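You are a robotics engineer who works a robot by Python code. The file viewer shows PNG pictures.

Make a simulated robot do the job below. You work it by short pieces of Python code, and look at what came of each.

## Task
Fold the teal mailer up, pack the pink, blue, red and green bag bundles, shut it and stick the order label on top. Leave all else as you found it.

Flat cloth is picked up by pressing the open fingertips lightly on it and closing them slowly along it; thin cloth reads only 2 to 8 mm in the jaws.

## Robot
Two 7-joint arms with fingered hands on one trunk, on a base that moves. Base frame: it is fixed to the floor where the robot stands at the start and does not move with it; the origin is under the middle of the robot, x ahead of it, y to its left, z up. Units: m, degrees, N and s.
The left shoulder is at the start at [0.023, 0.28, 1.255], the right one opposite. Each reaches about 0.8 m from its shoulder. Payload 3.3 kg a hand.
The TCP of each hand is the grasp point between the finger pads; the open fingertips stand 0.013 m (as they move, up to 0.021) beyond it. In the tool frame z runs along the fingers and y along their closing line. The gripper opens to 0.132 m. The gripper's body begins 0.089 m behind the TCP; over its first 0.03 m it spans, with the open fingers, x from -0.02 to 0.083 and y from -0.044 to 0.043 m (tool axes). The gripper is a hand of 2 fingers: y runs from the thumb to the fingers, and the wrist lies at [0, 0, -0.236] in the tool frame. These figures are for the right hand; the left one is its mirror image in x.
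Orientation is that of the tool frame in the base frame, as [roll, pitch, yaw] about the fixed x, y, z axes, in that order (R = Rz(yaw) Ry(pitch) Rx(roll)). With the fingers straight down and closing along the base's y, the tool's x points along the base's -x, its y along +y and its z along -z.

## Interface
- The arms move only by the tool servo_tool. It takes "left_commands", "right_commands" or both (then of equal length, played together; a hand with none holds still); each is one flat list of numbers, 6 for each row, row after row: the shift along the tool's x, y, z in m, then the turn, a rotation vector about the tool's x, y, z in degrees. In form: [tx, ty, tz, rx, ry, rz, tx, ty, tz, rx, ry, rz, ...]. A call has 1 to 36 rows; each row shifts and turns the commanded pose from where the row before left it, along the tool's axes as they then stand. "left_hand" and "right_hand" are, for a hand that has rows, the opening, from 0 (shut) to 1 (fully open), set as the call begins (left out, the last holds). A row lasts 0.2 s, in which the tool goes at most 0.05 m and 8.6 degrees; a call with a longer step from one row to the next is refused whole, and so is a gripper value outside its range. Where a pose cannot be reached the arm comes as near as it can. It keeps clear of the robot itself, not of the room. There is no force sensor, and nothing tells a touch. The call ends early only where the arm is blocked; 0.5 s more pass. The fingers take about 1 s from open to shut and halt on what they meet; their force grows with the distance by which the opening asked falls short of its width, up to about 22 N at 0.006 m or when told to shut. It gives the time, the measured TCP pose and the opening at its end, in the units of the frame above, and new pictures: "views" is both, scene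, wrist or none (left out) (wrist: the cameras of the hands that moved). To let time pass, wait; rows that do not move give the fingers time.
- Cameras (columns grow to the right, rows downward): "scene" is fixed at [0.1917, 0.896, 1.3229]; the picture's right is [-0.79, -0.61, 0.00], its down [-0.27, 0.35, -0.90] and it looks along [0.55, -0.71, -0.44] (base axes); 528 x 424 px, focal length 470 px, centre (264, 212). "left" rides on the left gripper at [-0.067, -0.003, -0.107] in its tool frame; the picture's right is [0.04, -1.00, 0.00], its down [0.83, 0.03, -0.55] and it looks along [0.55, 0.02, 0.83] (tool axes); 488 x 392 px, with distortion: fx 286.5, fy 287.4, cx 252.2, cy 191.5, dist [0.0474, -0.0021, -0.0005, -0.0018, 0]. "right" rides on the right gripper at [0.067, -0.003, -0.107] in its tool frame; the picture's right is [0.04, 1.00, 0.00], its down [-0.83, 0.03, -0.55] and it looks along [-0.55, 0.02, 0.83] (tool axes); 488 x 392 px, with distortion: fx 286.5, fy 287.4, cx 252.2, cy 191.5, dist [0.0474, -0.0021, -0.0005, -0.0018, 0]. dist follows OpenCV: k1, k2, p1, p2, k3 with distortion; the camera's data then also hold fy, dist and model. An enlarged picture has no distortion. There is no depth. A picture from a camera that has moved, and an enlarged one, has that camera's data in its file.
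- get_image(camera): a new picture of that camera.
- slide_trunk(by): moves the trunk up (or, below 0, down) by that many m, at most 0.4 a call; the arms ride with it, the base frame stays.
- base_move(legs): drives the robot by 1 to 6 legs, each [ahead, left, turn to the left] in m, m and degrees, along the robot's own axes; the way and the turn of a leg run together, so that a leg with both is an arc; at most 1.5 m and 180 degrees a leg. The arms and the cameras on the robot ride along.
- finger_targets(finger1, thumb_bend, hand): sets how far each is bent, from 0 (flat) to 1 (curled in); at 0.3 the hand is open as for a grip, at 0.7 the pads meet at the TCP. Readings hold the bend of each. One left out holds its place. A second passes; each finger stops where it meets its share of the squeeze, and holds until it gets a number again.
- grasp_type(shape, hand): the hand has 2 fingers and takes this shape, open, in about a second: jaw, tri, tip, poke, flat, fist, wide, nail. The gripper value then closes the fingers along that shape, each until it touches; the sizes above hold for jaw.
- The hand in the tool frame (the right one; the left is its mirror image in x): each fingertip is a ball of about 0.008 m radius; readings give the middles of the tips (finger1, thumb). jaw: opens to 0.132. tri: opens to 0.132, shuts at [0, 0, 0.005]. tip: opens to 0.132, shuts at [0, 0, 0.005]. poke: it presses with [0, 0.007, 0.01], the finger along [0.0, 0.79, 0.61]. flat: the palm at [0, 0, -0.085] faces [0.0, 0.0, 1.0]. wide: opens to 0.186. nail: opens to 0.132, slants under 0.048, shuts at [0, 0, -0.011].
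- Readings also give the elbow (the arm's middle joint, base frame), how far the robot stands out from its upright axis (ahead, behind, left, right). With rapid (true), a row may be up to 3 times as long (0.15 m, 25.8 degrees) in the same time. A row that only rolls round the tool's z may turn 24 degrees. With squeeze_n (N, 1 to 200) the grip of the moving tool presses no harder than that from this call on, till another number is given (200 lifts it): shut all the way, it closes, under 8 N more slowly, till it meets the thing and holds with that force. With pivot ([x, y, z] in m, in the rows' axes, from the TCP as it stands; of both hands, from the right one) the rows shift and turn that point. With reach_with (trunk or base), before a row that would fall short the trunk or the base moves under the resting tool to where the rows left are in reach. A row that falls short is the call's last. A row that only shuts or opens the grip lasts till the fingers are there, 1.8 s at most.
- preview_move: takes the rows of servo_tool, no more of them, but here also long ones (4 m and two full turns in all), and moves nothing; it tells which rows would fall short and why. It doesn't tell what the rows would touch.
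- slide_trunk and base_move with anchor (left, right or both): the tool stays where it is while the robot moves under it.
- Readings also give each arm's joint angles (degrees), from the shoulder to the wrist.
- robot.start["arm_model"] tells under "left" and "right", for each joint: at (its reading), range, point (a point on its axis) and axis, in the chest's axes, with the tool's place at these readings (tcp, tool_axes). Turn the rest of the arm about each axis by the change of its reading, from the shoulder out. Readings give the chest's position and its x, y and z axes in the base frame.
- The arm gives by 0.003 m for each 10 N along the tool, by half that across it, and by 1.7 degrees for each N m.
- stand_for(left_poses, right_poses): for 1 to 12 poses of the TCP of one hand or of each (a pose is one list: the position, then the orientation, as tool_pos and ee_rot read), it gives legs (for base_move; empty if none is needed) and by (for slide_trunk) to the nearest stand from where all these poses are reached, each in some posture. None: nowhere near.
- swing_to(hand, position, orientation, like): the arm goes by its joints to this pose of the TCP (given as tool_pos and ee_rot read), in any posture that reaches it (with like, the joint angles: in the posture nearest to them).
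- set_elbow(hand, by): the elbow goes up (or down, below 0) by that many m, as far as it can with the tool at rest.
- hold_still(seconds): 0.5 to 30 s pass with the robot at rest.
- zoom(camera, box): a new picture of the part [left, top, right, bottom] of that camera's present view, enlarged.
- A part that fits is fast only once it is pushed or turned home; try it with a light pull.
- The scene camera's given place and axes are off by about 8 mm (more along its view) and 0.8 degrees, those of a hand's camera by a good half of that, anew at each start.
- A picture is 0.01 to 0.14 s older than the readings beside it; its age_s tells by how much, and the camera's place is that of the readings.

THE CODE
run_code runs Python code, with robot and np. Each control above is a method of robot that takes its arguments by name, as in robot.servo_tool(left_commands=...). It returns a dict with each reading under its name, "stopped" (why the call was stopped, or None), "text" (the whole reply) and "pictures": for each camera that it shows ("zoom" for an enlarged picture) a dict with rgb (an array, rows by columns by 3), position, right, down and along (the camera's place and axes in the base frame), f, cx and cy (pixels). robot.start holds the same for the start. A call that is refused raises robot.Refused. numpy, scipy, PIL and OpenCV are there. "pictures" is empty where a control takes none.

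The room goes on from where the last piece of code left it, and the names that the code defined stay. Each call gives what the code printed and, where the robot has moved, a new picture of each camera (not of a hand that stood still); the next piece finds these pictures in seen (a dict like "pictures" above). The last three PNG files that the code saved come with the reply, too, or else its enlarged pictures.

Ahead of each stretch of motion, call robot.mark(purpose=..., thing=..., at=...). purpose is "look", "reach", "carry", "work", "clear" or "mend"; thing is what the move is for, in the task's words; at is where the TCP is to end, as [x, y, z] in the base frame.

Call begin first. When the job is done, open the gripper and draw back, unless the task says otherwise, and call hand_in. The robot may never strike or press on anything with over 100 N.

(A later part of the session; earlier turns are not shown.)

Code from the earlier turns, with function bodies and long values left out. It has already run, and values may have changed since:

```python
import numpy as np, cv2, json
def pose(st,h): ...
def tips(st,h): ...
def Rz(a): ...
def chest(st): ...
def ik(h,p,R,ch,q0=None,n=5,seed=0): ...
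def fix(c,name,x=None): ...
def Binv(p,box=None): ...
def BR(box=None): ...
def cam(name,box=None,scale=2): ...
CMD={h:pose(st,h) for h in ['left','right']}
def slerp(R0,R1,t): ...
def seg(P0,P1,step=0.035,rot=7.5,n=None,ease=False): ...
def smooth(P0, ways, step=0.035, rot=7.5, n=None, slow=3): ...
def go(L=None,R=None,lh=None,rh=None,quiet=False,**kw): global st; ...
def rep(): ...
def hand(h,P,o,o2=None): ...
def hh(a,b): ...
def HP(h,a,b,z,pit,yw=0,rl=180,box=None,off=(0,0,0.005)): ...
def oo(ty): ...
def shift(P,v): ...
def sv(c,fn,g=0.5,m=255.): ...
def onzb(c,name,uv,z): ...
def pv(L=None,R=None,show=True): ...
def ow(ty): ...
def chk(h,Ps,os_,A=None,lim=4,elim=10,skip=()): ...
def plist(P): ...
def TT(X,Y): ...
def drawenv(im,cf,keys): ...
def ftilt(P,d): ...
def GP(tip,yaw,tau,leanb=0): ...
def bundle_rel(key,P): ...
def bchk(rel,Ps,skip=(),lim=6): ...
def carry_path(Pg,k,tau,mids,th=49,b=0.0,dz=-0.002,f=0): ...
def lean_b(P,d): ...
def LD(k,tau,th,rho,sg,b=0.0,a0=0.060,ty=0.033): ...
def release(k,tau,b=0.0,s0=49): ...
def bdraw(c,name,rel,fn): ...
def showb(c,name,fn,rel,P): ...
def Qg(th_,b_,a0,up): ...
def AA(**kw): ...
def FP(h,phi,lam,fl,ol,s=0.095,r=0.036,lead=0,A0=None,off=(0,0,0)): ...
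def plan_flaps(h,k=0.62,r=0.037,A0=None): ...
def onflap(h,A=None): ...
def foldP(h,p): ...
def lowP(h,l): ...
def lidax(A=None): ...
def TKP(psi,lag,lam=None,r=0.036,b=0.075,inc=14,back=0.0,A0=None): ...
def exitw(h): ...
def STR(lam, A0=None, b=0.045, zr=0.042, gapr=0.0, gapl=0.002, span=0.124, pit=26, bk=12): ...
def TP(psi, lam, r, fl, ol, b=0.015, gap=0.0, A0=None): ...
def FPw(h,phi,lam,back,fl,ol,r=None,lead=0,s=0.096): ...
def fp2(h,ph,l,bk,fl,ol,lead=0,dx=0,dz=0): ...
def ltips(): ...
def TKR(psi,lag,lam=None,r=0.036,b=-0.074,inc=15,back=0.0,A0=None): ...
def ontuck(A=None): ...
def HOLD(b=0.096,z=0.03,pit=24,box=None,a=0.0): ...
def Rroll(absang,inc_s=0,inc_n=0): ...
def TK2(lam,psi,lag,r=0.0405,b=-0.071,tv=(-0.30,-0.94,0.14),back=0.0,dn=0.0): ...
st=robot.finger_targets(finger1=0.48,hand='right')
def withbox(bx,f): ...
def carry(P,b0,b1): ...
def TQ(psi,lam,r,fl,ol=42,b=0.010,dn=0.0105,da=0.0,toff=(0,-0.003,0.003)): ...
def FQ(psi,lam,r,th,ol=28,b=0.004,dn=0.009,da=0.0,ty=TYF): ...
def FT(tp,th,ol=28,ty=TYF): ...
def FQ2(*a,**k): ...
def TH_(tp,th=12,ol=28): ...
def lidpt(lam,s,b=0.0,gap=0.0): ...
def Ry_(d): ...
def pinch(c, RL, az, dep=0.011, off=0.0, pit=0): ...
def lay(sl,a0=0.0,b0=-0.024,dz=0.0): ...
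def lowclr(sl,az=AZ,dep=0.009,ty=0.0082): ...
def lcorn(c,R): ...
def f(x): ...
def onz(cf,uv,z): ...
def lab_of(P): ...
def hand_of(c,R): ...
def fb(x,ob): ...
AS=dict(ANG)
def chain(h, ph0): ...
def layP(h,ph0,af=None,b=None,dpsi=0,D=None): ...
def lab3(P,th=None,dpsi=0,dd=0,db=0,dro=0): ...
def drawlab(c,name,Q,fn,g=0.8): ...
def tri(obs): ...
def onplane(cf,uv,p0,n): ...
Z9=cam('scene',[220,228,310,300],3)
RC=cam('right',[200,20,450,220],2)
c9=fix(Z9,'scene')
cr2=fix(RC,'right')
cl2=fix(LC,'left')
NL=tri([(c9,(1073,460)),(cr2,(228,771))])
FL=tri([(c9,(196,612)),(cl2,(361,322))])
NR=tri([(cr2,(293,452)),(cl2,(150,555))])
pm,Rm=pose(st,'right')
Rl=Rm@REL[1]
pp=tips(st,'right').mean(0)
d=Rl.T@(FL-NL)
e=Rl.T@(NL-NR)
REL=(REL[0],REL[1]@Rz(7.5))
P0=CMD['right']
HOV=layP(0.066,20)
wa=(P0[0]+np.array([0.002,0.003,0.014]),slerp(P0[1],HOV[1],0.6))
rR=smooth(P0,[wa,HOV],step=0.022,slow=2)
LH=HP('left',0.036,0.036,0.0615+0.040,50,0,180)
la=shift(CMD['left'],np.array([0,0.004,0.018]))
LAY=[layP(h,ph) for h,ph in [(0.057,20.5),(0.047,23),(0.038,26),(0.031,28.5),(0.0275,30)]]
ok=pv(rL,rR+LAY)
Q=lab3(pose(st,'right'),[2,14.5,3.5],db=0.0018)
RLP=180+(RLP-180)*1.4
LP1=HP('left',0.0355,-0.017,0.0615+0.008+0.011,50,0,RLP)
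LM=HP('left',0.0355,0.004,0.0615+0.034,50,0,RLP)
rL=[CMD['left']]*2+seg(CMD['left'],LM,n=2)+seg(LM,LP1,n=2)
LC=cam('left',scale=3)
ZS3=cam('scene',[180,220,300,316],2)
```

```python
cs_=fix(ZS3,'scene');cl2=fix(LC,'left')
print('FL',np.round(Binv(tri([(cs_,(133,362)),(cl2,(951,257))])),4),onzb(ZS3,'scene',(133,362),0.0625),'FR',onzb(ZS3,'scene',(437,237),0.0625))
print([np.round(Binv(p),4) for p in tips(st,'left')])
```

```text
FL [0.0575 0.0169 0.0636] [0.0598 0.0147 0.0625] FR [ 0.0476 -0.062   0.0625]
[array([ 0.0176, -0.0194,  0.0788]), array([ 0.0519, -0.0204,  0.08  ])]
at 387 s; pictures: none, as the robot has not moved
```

```python
LP2=shift(CMD['left'],np.array([0,0,-0.0115]))
rL=[shift(CMD['left'],(LP2[0]-CMD['left'][0])*t) for t in (0.5,0.8,1.0)]
rR=[shift(CMD['right'],np.array([0.0015,0,-0.001]))]
robot.mark(purpose='work',thing='order label',at=[float(x) for x in LP2[0]])
if pv(rL,rR): go(rL,rR)
print(st['left_fingertips'],tips(st,'left'))
LC=cam('left',scale=2); ZS3=cam('scene',[180,220,300,316],2); RC=cam('right',[150,0,400,200],2)
sv(LC,'s3.png',0.9);sv(ZS3,'s1.png',0.9);sv(RC,'s2.png',0.9)
```

```text
3 rows | ['every row is in reach']
t 388.3 chest [0.2529, 0.4223, 1.2544] stopped None
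  left [0.6998 0.3767 0.8906] err mm [-0.6 -5.   4.6] deg [-0.2 -0.3 -0.1] gap 0.0179 q [84.5, 15.0, -113.2, 74.0, -27.2, 17.0, -23.6] el [0.5879, 0.7237, 1.2122]
  right [0.6197 0.3738 0.9052] err mm [-2.3 -0.2  1.3] deg [ 0.1 -0.   0.1] gap 0.0012 q [22.8, 29.9, -78.9, 117.7, 24.7, -42.2, -135.9] el [0.3339, 0.0112, 1.0104]
[[-0.0003, 0.016, 0.0058], [-0.0002, -0.017, 0.0054]] [[0.6838 0.3745 0.8853]
 [0.7166 0.3719 0.887 ]]
at 388 s; pictures: scene, left, s3.png, s1.png, s2.png
```

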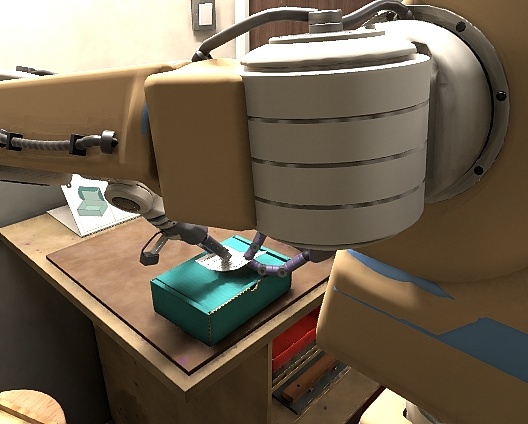

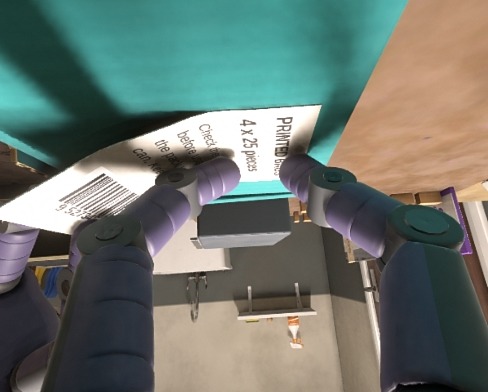

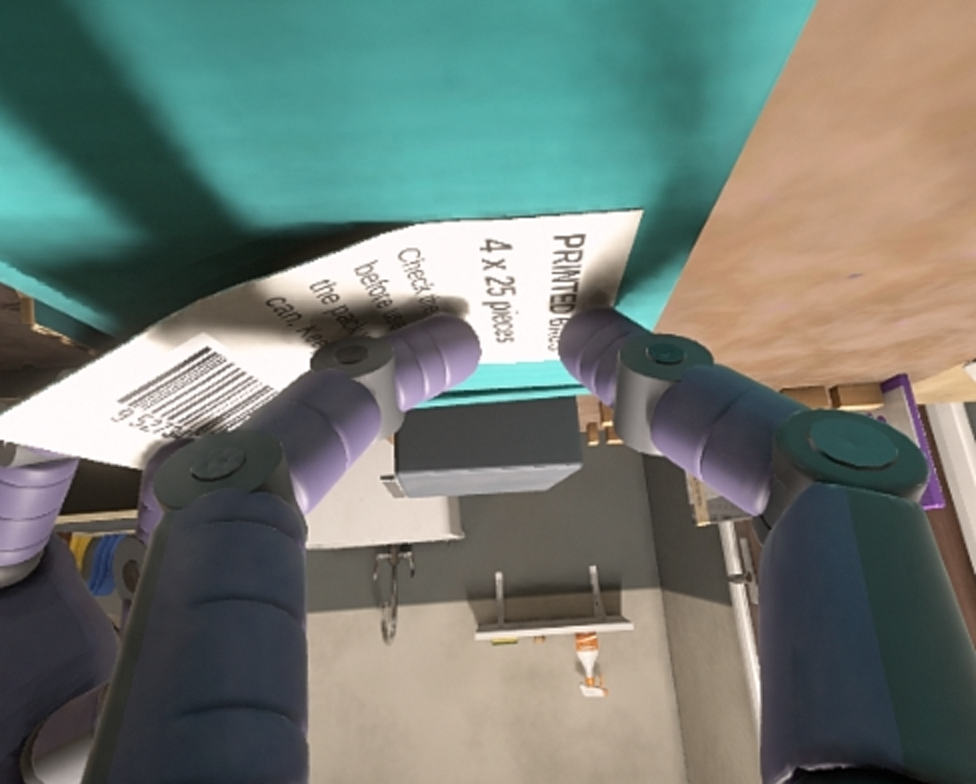

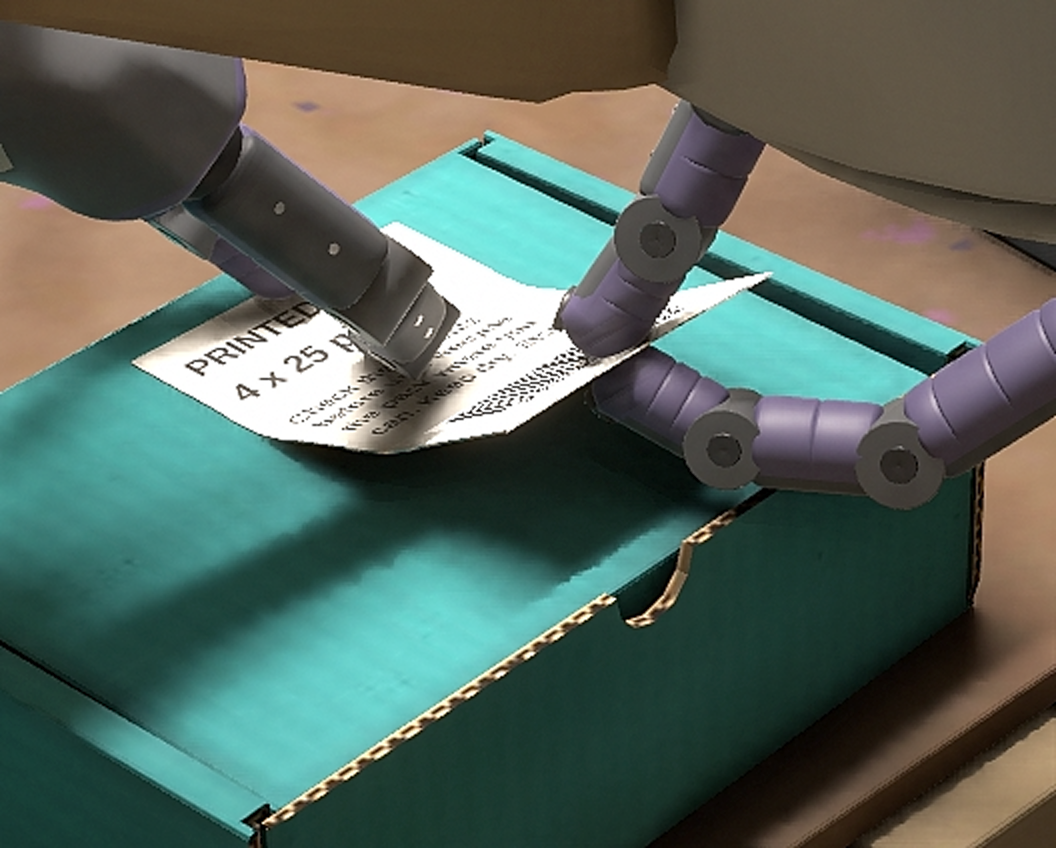

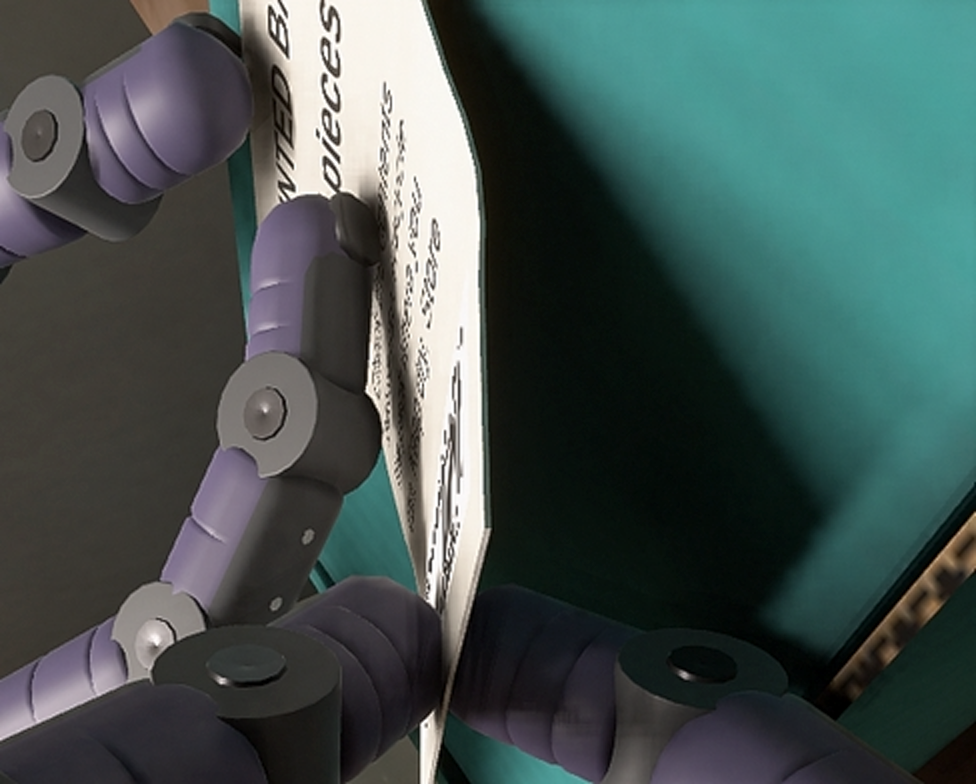

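```python
robot.mark(purpose='clear',thing='order label',at=[float(x) for x in CMD['right'][0]-BR()[:,0]*0.03])
st=robot.finger_targets(thumb_bend=0.57,hand='right');rep();print(st['right_fingertips'],st['right_bend'])
ZS3=cam('scene',[180,220,300,316],2); RC=cam('right',[150,20,400,220],2)
sv(ZS3,'s1.png',0.9);sv(RC,'s2.png',0.9)
zz=cam('right',[235,135,305,205],2);sv(zz,'s3.png',0.9)
```

```text
t 389.5 chest [0.2529, 0.4224, 1.2543] stopped None
  left [0.7001 0.3767 0.8905] err mm [-0.3 -5.   4.5] deg [-0.1 -0.2 -0.3] gap 0.0179 q [84.5, 15.0, -113.2, 73.9, -27.2, 17.1, -23.7] el [0.5879, 0.7237, 1.2122]
  right [0.6199 0.374  0.9052] err mm [-2.1  0.   1.3] deg [0.2 0.1 0. ] gap 0.0058 q [22.9, 29.9, -78.9, 117.7, 24.6, -42.2, -135.8] el [0.3339, 0.0112, 1.0104]
[[-0.0009, 0.0094, 0.0045], [-0.0003, -0.0123, 0.0036]] [0.7, 0.67]
at 389 s; pictures: scene, right, s1.png, s2.png, s3.png
```

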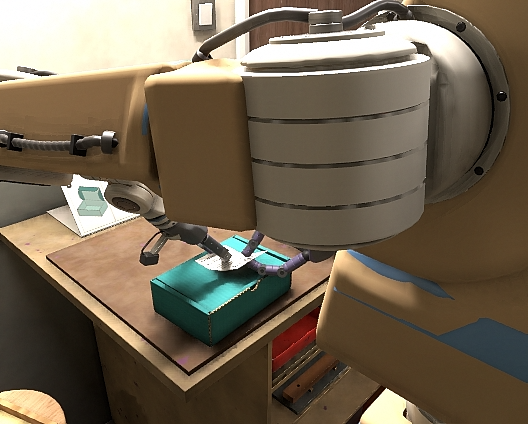

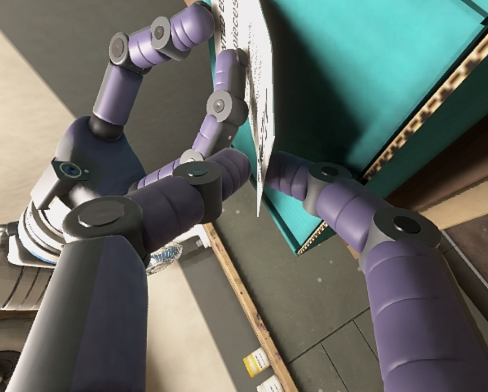

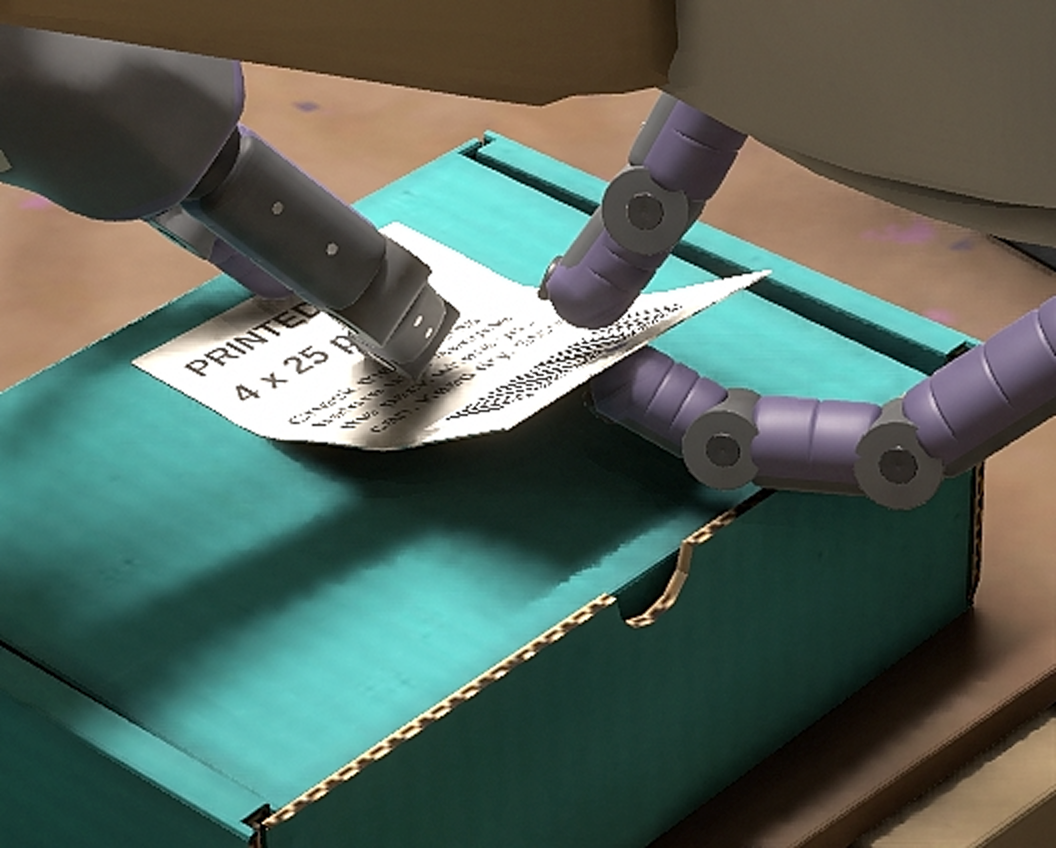

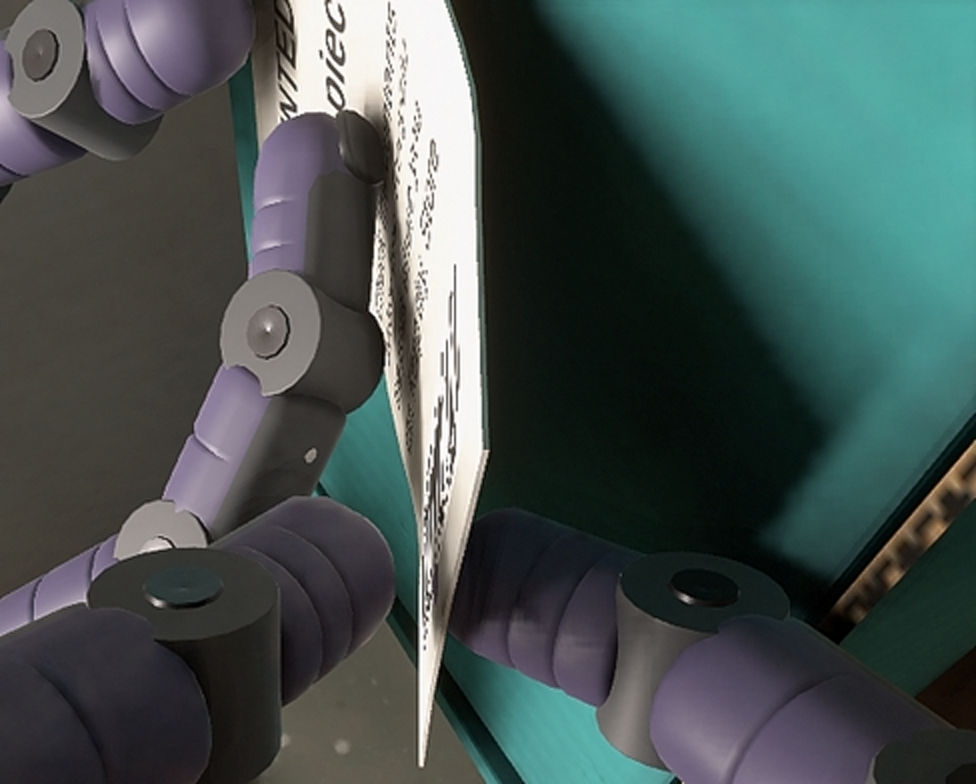

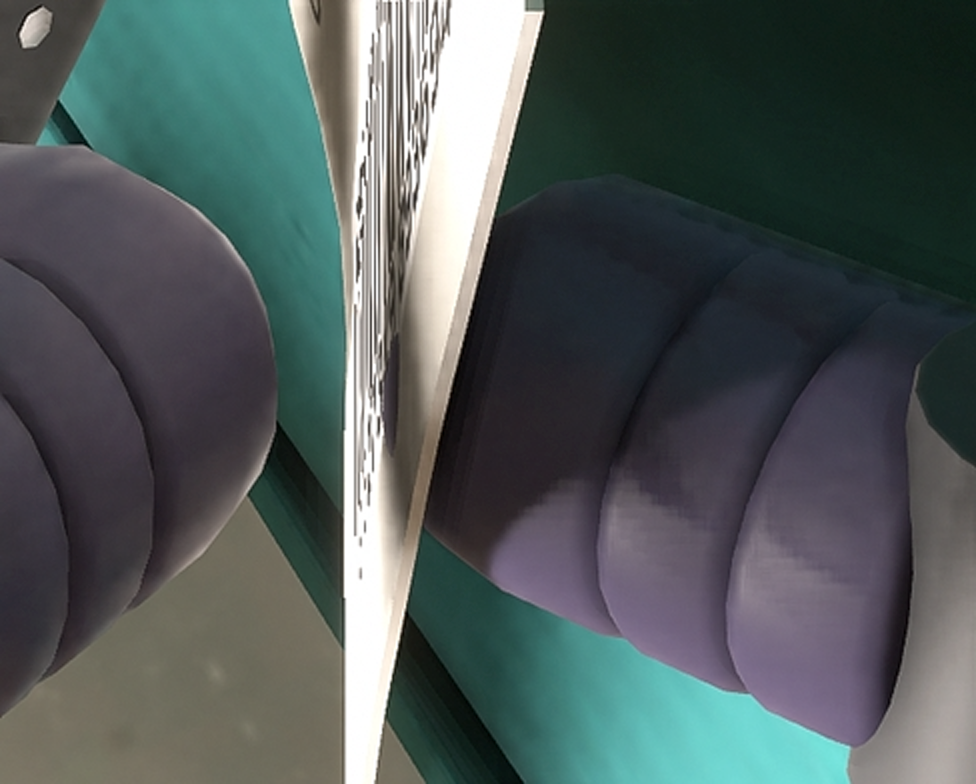

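```python
P0=CMD['right'];da=-BR()[:,0]
rR=[shift(P0,da*0.003),shift(P0,da*0.0065)]
if pv(None,rR): go(None,rR,squeeze_n=200)
print(st['right_fingertips'],st['right_bend'])
ZS4=cam('scene',[180,220,300,316],2); RC=cam('right',[150,20,400,220],2)
sv(ZS4,'s1.png',0.9);sv(RC,'s2.png',0.9)
LC=cam('left',scale=2);sv(LC,'s3.png',0.9)
```

```text
2 rows | ['every row is in reach']
t 390.4 chest [0.254, 0.4217, 1.2542] stopped None
  left [0.6999 0.3766 0.8908] err mm [-0.5 -5.1  4.8] deg [-0.3 -0.1 -0.3] gap 0.0168 q [84.6, 15.0, -113.2, 74.1, -27.2, 17.1, -23.6] el [0.5879, 0.7237, 1.2122]
  right [0.6165 0.3743 0.9062] err mm [1.  0.  2.3] deg [ 0.2 -0.1 -0.2] gap 0.0238 q [21.9, 29.7, -79.3, 118.5, 26.4, -42.3, -137.8] el [0.3303, 0.0106, 1.0096]
[[-0.0001, 0.0099, 0.0054], [-0.0002, -0.027, 0.0049]] [0.69, 0.58]
at 390 s; pictures: scene, right, s1.png, s2.png, s3.png
```

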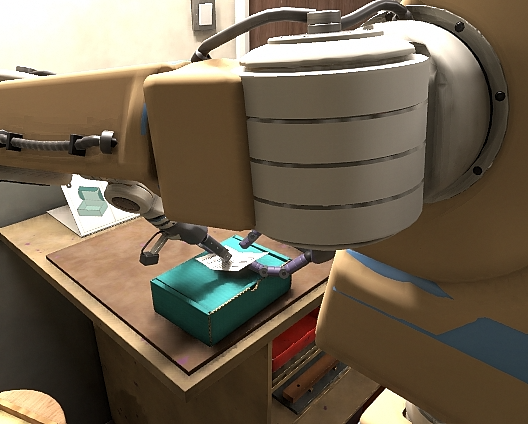

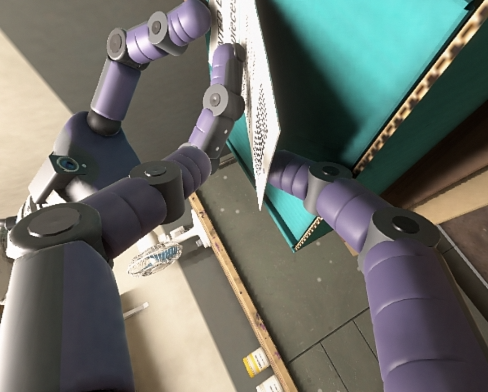

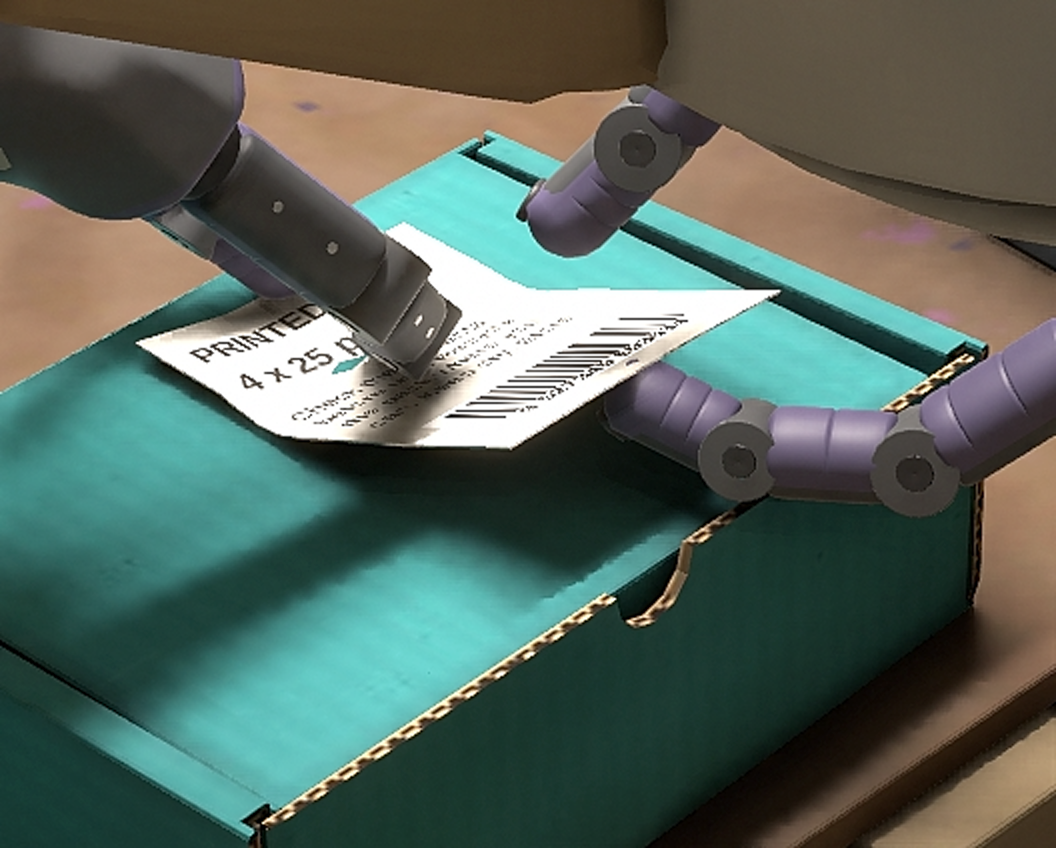

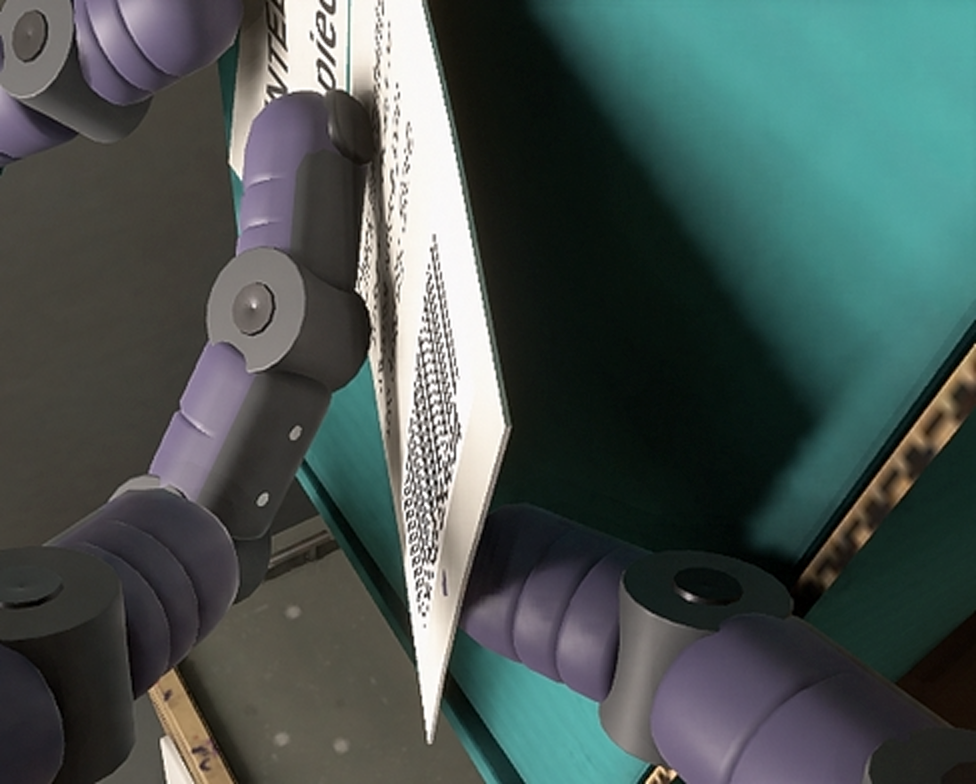

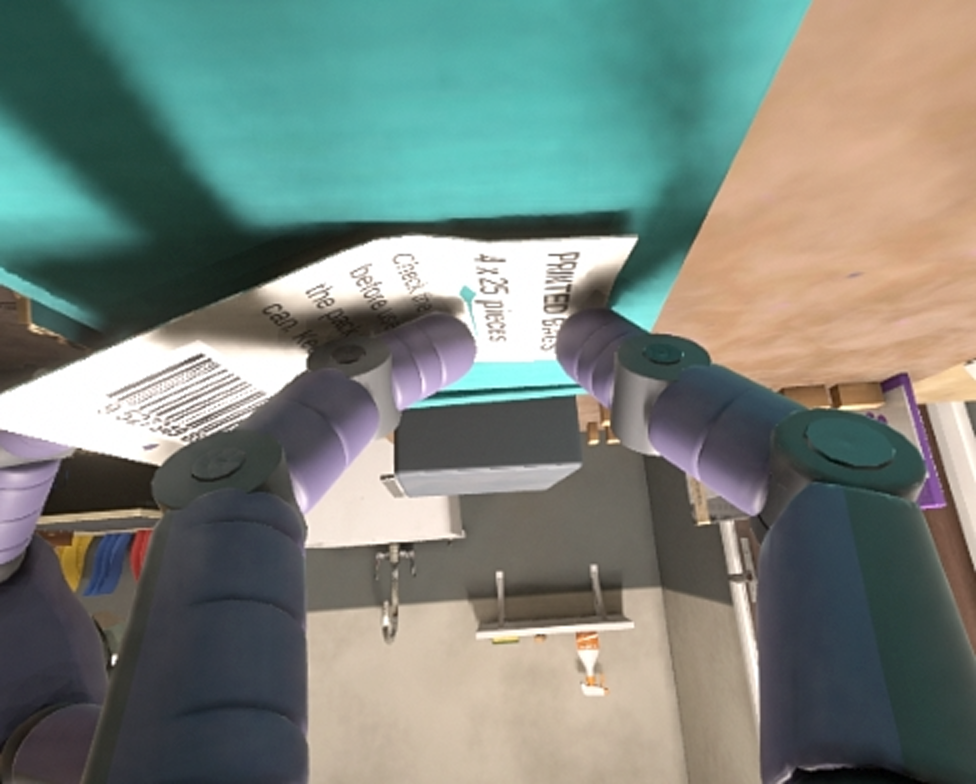

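```python
P0=CMD['right']
rR=[shift(P0,da*0.003),shift(P0,da*0.006)]
if pv(None,rR): go(None,rR)
print(st['right_fingertips'],st['right_bend'])
ZS4=cam('scene',[180,220,300,316],2); RC=cam('right',[150,20,400,220],2)
sv(ZS4,'s1.png',0.9);sv(RC,'s2.png',0.9)
LC=cam('left',scale=2);sv(LC,'s3.png',0.9)
```

```text
2 rows | ['every row is in reach']
t 391.2 chest [0.2543, 0.4216, 1.2542] stopped None
  left [0.6998 0.3766 0.8908] err mm [-0.6 -5.1  4.8] deg [-0.3 -0.2 -0.2] gap 0.0173 q [84.6, 15.1, -113.2, 74.2, -27.2, 17.0, -23.6] el [0.5879, 0.7237, 1.2122]
  right [0.6104 0.376  0.9051] err mm [0.9 1.5 1.2] deg [ 0.2 -0.1 -0.3] gap 0.0245 q [21.0, 29.7, -79.7, 119.2, 28.0, -42.3, -139.6] el [0.3266, 0.0092, 1.0051]
[[-0.0005, 0.0106, 0.0053], [-0.0002, -0.027, 0.0049]] [0.68, 0.58]
at 391 s; pictures: scene, right, s1.png, s2.png, s3.png
```

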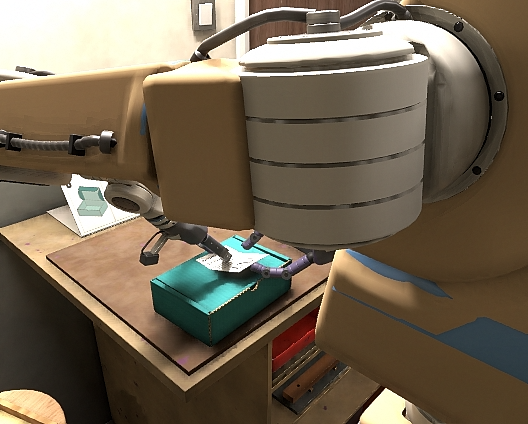

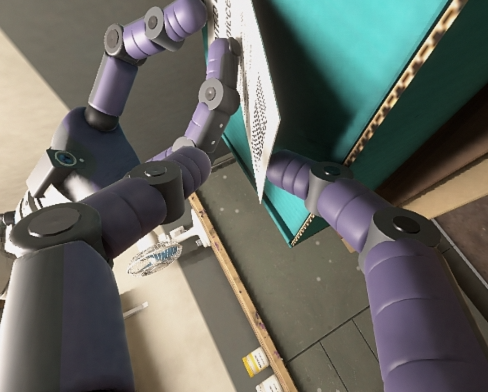

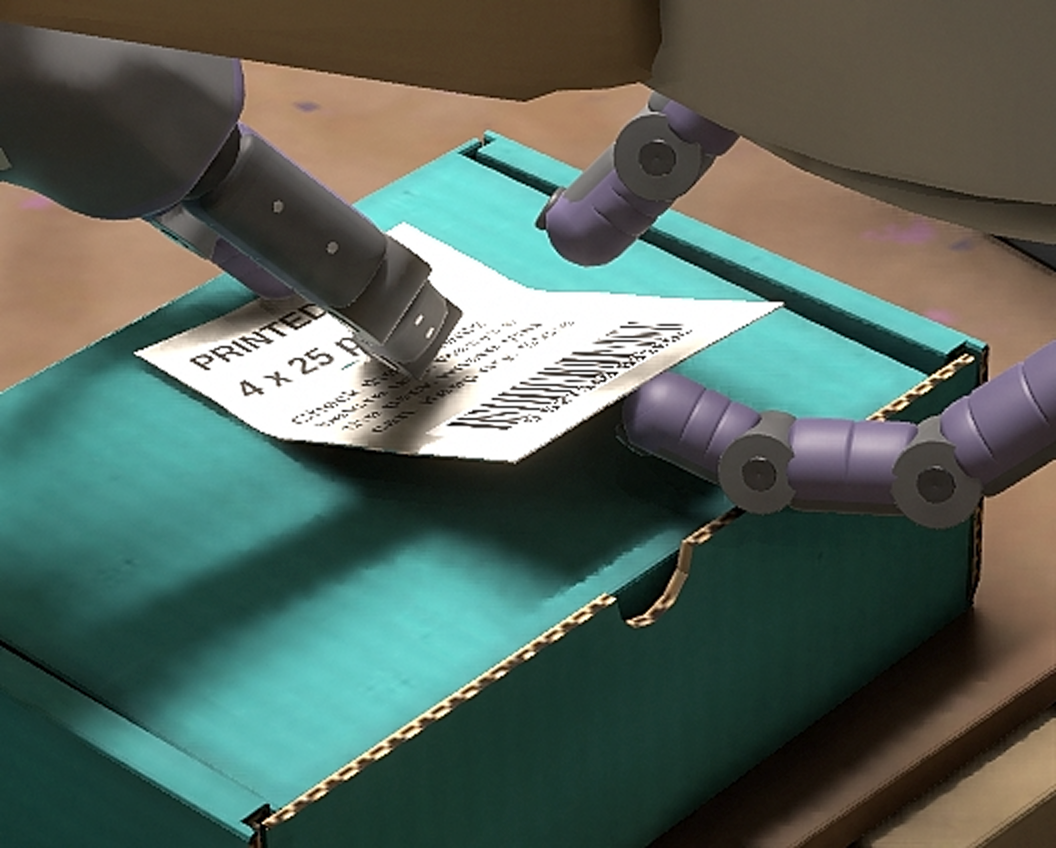

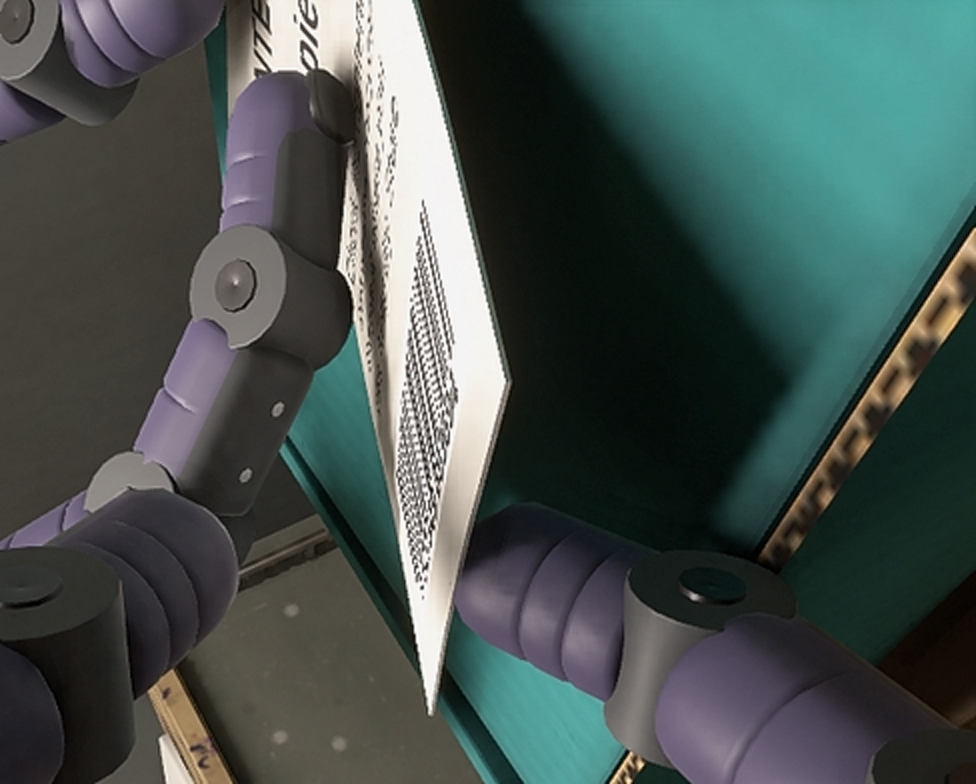

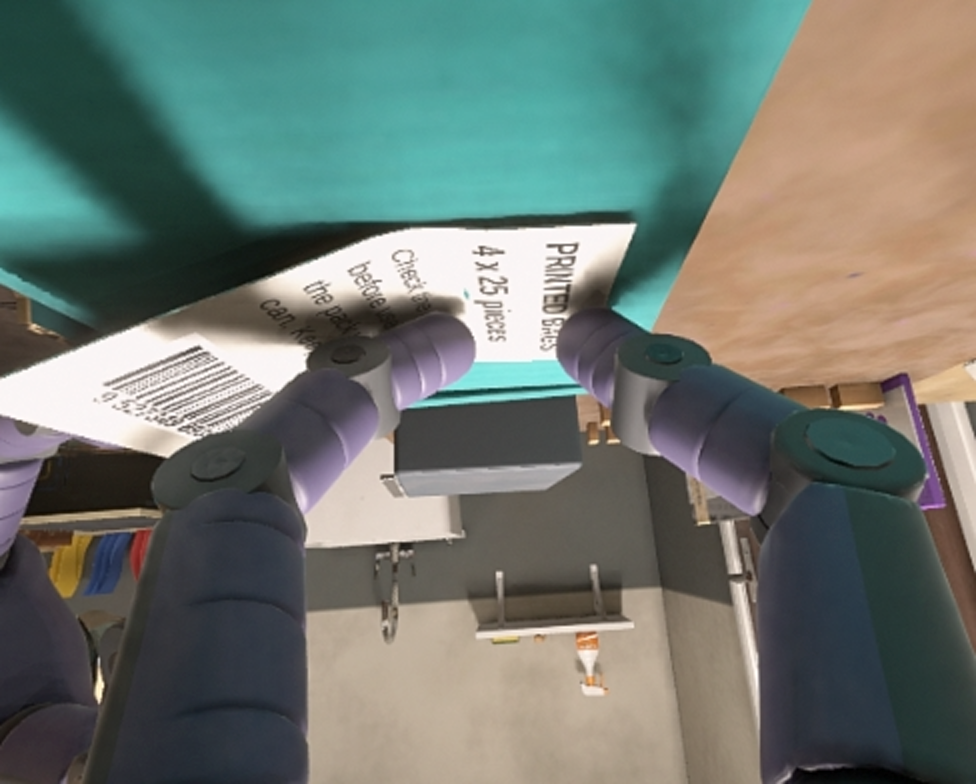

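```python
P0=CMD['right']
rR=[shift(P0,da*0.004),shift(P0,da*0.010),shift(P0,da*0.022+np.array([0,-0.003,0.001])),shift(P0,da*0.036+np.array([0,-0.012,0.004]))]
chk('right',rR,oo(0.011),A=AS,lim=6)
if pv(None,rR): go(None,rR)
ZS4=cam('scene',[180,220,300,316],2); RC=cam('right',[150,0,420,216],2)
sv(ZS4,'s1.png',0.9);sv(RC,'s2.png',0.9)
LC=cam('left',scale=2);sv(LC,'s3.png',0.9)
```

```text
4 rows | ['every row is in reach']
t 392.4 chest [0.2523, 0.4217, 1.2544] stopped None
  left [0.7    0.3764 0.8906] err mm [-0.4 -5.3  4.6] deg [-0.  -0.3 -0.3] gap 0.0184 q [84.5, 14.9, -113.2, 73.8, -27.1, 17.1, -23.7] el [0.5879, 0.7237, 1.2122]
  right [0.5715 0.3642 0.9093] err mm [-2.   0.2  1.4] deg [0.1 0.1 0.1] gap 0.0256 q [14.9, 32.3, -81.7, 125.8, 36.0, -41.5, -149.3] el [0.2954, 0.0036, 1.0008]
at 392 s; pictures: scene, right, s1.png, s2.png, s3.png
```

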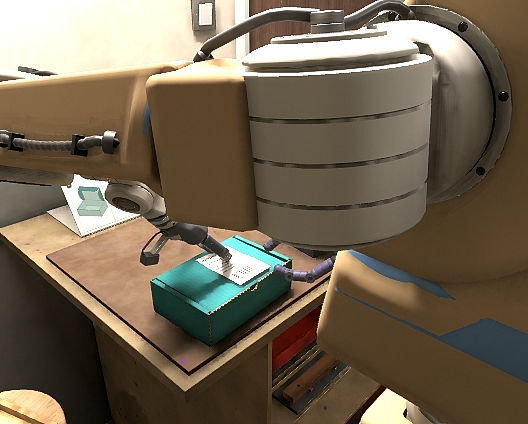

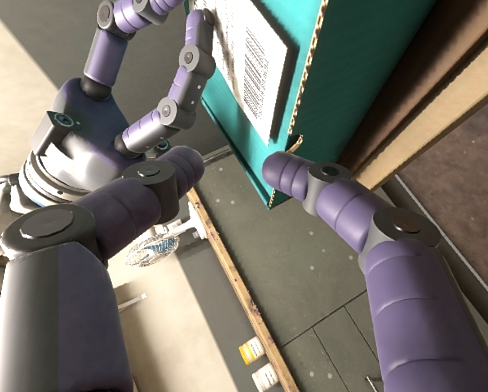

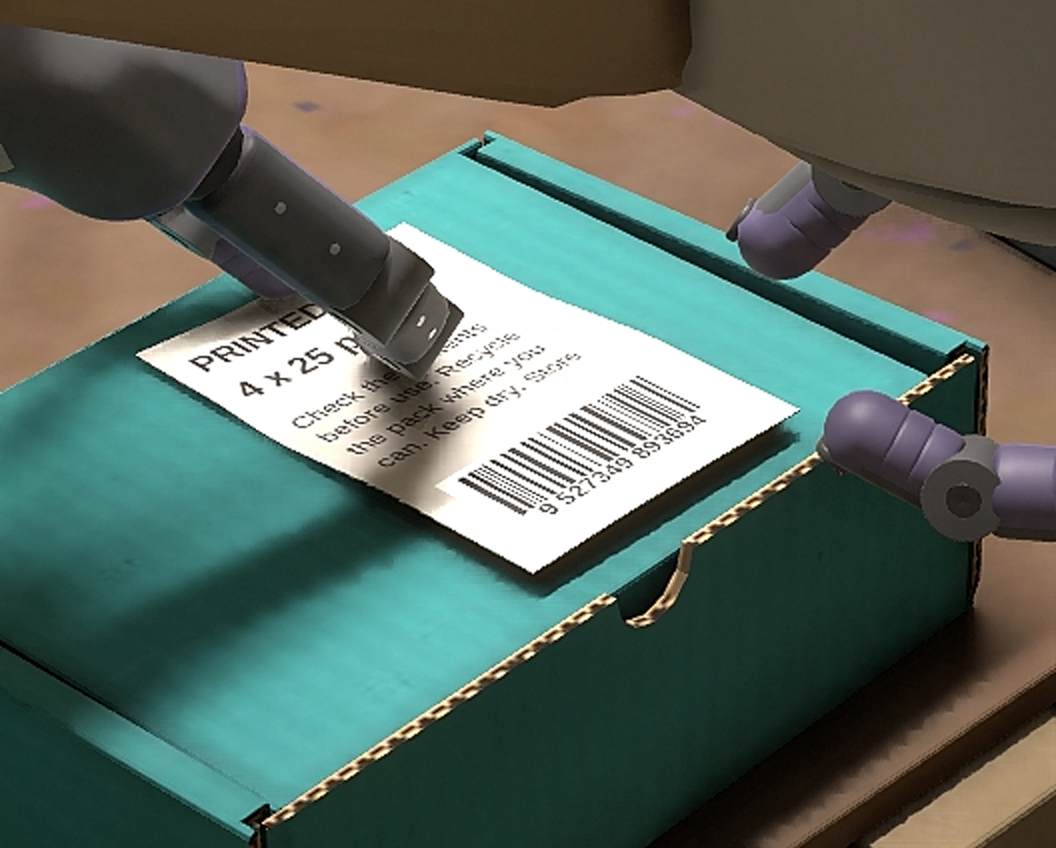

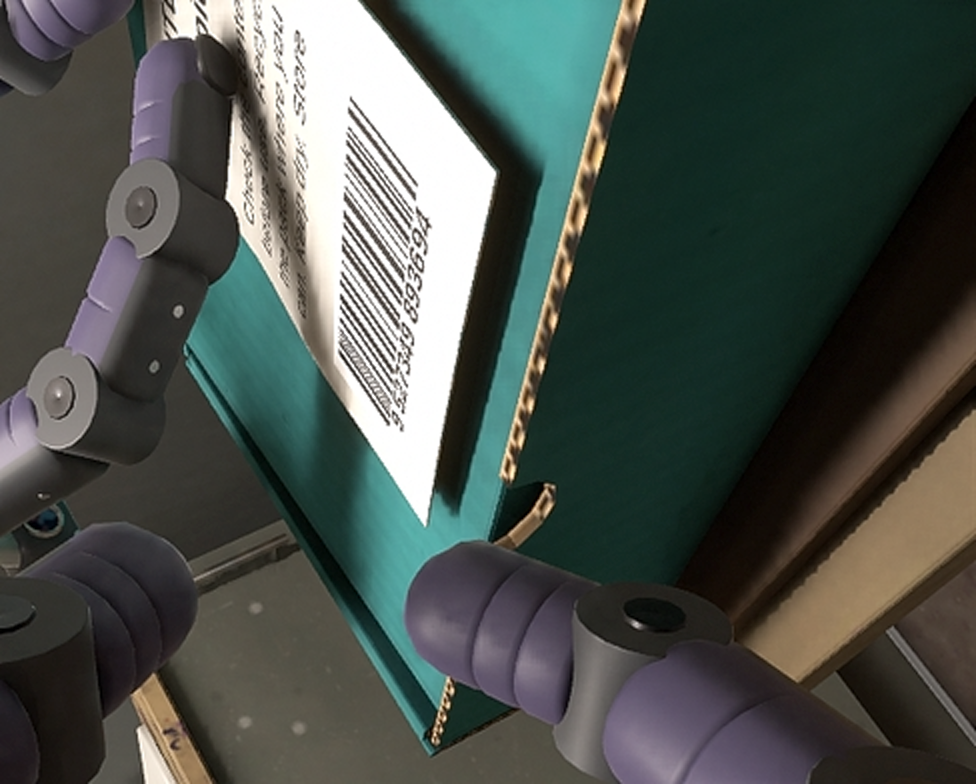

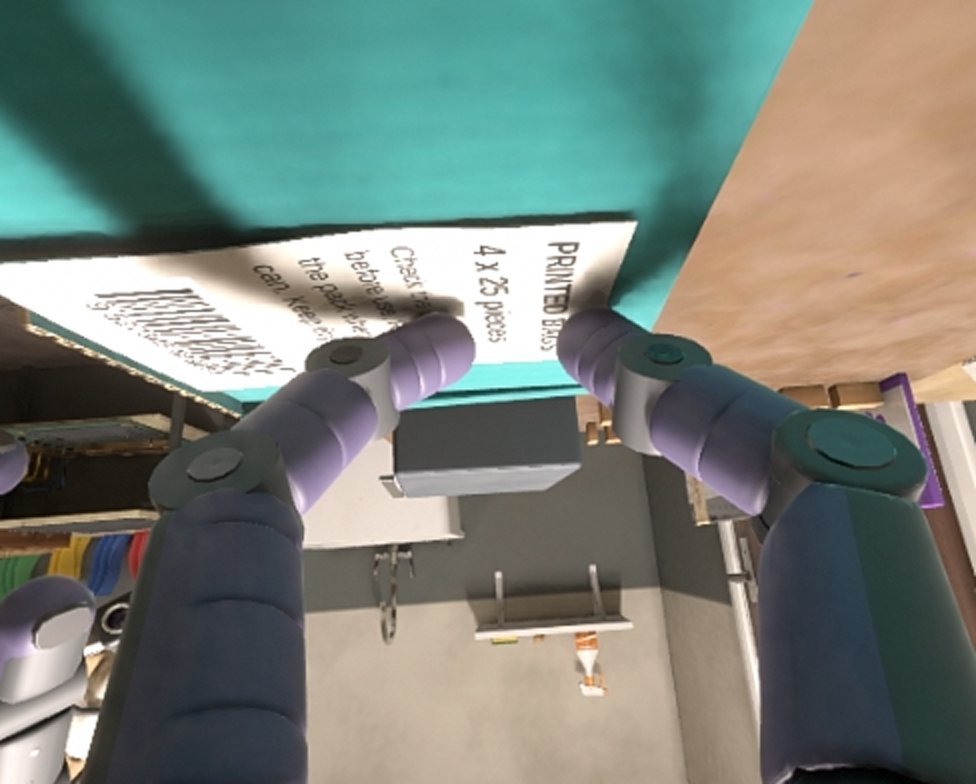

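```python
print([onzb(ZS4,'scene',uv,z) for uv,z in [((136,355),0.0635),((402,222),0.0635),((533,573),0.061),((800,410),0.061)]])
LP2=CMD['left'];RL_=LP2[1];Bl=Binv(LP2[0]);print(Bl)
SL=np.tan(np.radians(2.7))
def DAB(da_,db_,dz):
    # offsets from the first press; dz above the height of first touch
    return (LP2[0]+BR()@np.array([da_,db_,0])+np.array([0,0,0.0055+da_*SL+dz]),RL_)
def hop(p,q,lift=0.008,press=-0.0032,n=2):
    r=[DAB(*p,0.004)]
    for t in np.arange(1,n+1)/n: r.append(DAB(p[0]+(q[0]-p[0])*t,p[1]+(q[1]-p[1])*t,lift if t<1 else lift*0.7))
    return r+[DAB(*q,0.0),DAB(*q,press)]
NC=(-0.070,0.0)
rL=hop((0,0),NC,lift=0.012,n=3)
P0=CMD['right'];RE=(np.array([0.525,0.275,0.955]),Rz(8)@P0[1])
rR=smooth(P0,[(P0[0]+np.array([-0.022,-0.03,0.012]),P0[1]),RE],step=0.035,slow=2)
for i,P in enumerate(rL): print(i,hh(hand('left',P,oo(0.017)),hand('right',rR[min(i,len(rR)-1)],oo(0.064))),end=' ')
print(hh(hand('left',rL[0],oo(0.017)),hand('right',P0,oo(0.064))))
chk('right',[P0]+rR,oo(0.064),A=AS,lim=10,elim=15)
robot.mark(purpose='work',thing='order label',at=[float(x) for x in rL[-1][0]])
if pv(rL,rR): go(rL,rR,rh=0.6)
print([np.round(Binv(p),4) for p in tips(st,'left')])
ZS4=cam('scene',[180,220,300,316],2); sv(ZS4,'s1.png',0.9)
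LC=cam('left',scale=2);sv(LC,'s3.png',0.9)
```

```text
[array([0.0601, 0.0135, 0.0635]), array([ 0.0567, -0.0605,  0.0635]), array([-0.0522,  0.0151,  0.061 ]), array([-0.0545, -0.0612,  0.061 ])]
[ 0.0355 -0.0138  0.0728]
0 (84, 'f1 l0', 'th tip') 1 (97, 'f1 l0', 'th tip') 2 (116, 'f1 l1', 'th tip') 3 (131, 'f1 l1', 'th tip') 4 (144, 'f1 l1', 'th tip') 5 (145, 'f1 l2', 'f1 tip') (56, 'f1 l0', 'th tip')
6 rows | ['every row is in reach']
t 394.8 chest [0.253, 0.4194, 1.252] stopped None
  left [0.6286 0.382  0.886 ] err mm [-1.9 -2.7  1. ] deg [-0.  -0.4 -0. ] gap 0.0176 q [84.7, 21.0, -113.9, 95.2, -25.5, 1.9, -18.6] el [0.581, 0.7494, 1.2128]
  right [0.5242 0.2761 0.9554] err mm [-0.8  1.1  0.4] deg [0.  0.2 0.3] gap 0.1107 q [20.5, 64.0, -82.7, 143.5, 20.9, -30.9, -131.1] el [0.2738, -0.1128, 1.1124]
[array([-0.0527, -0.0197,  0.0678]), array([-0.0184, -0.0199,  0.0691])]
at 395 s; pictures: scene, right, left, s1.png, s3.png
```

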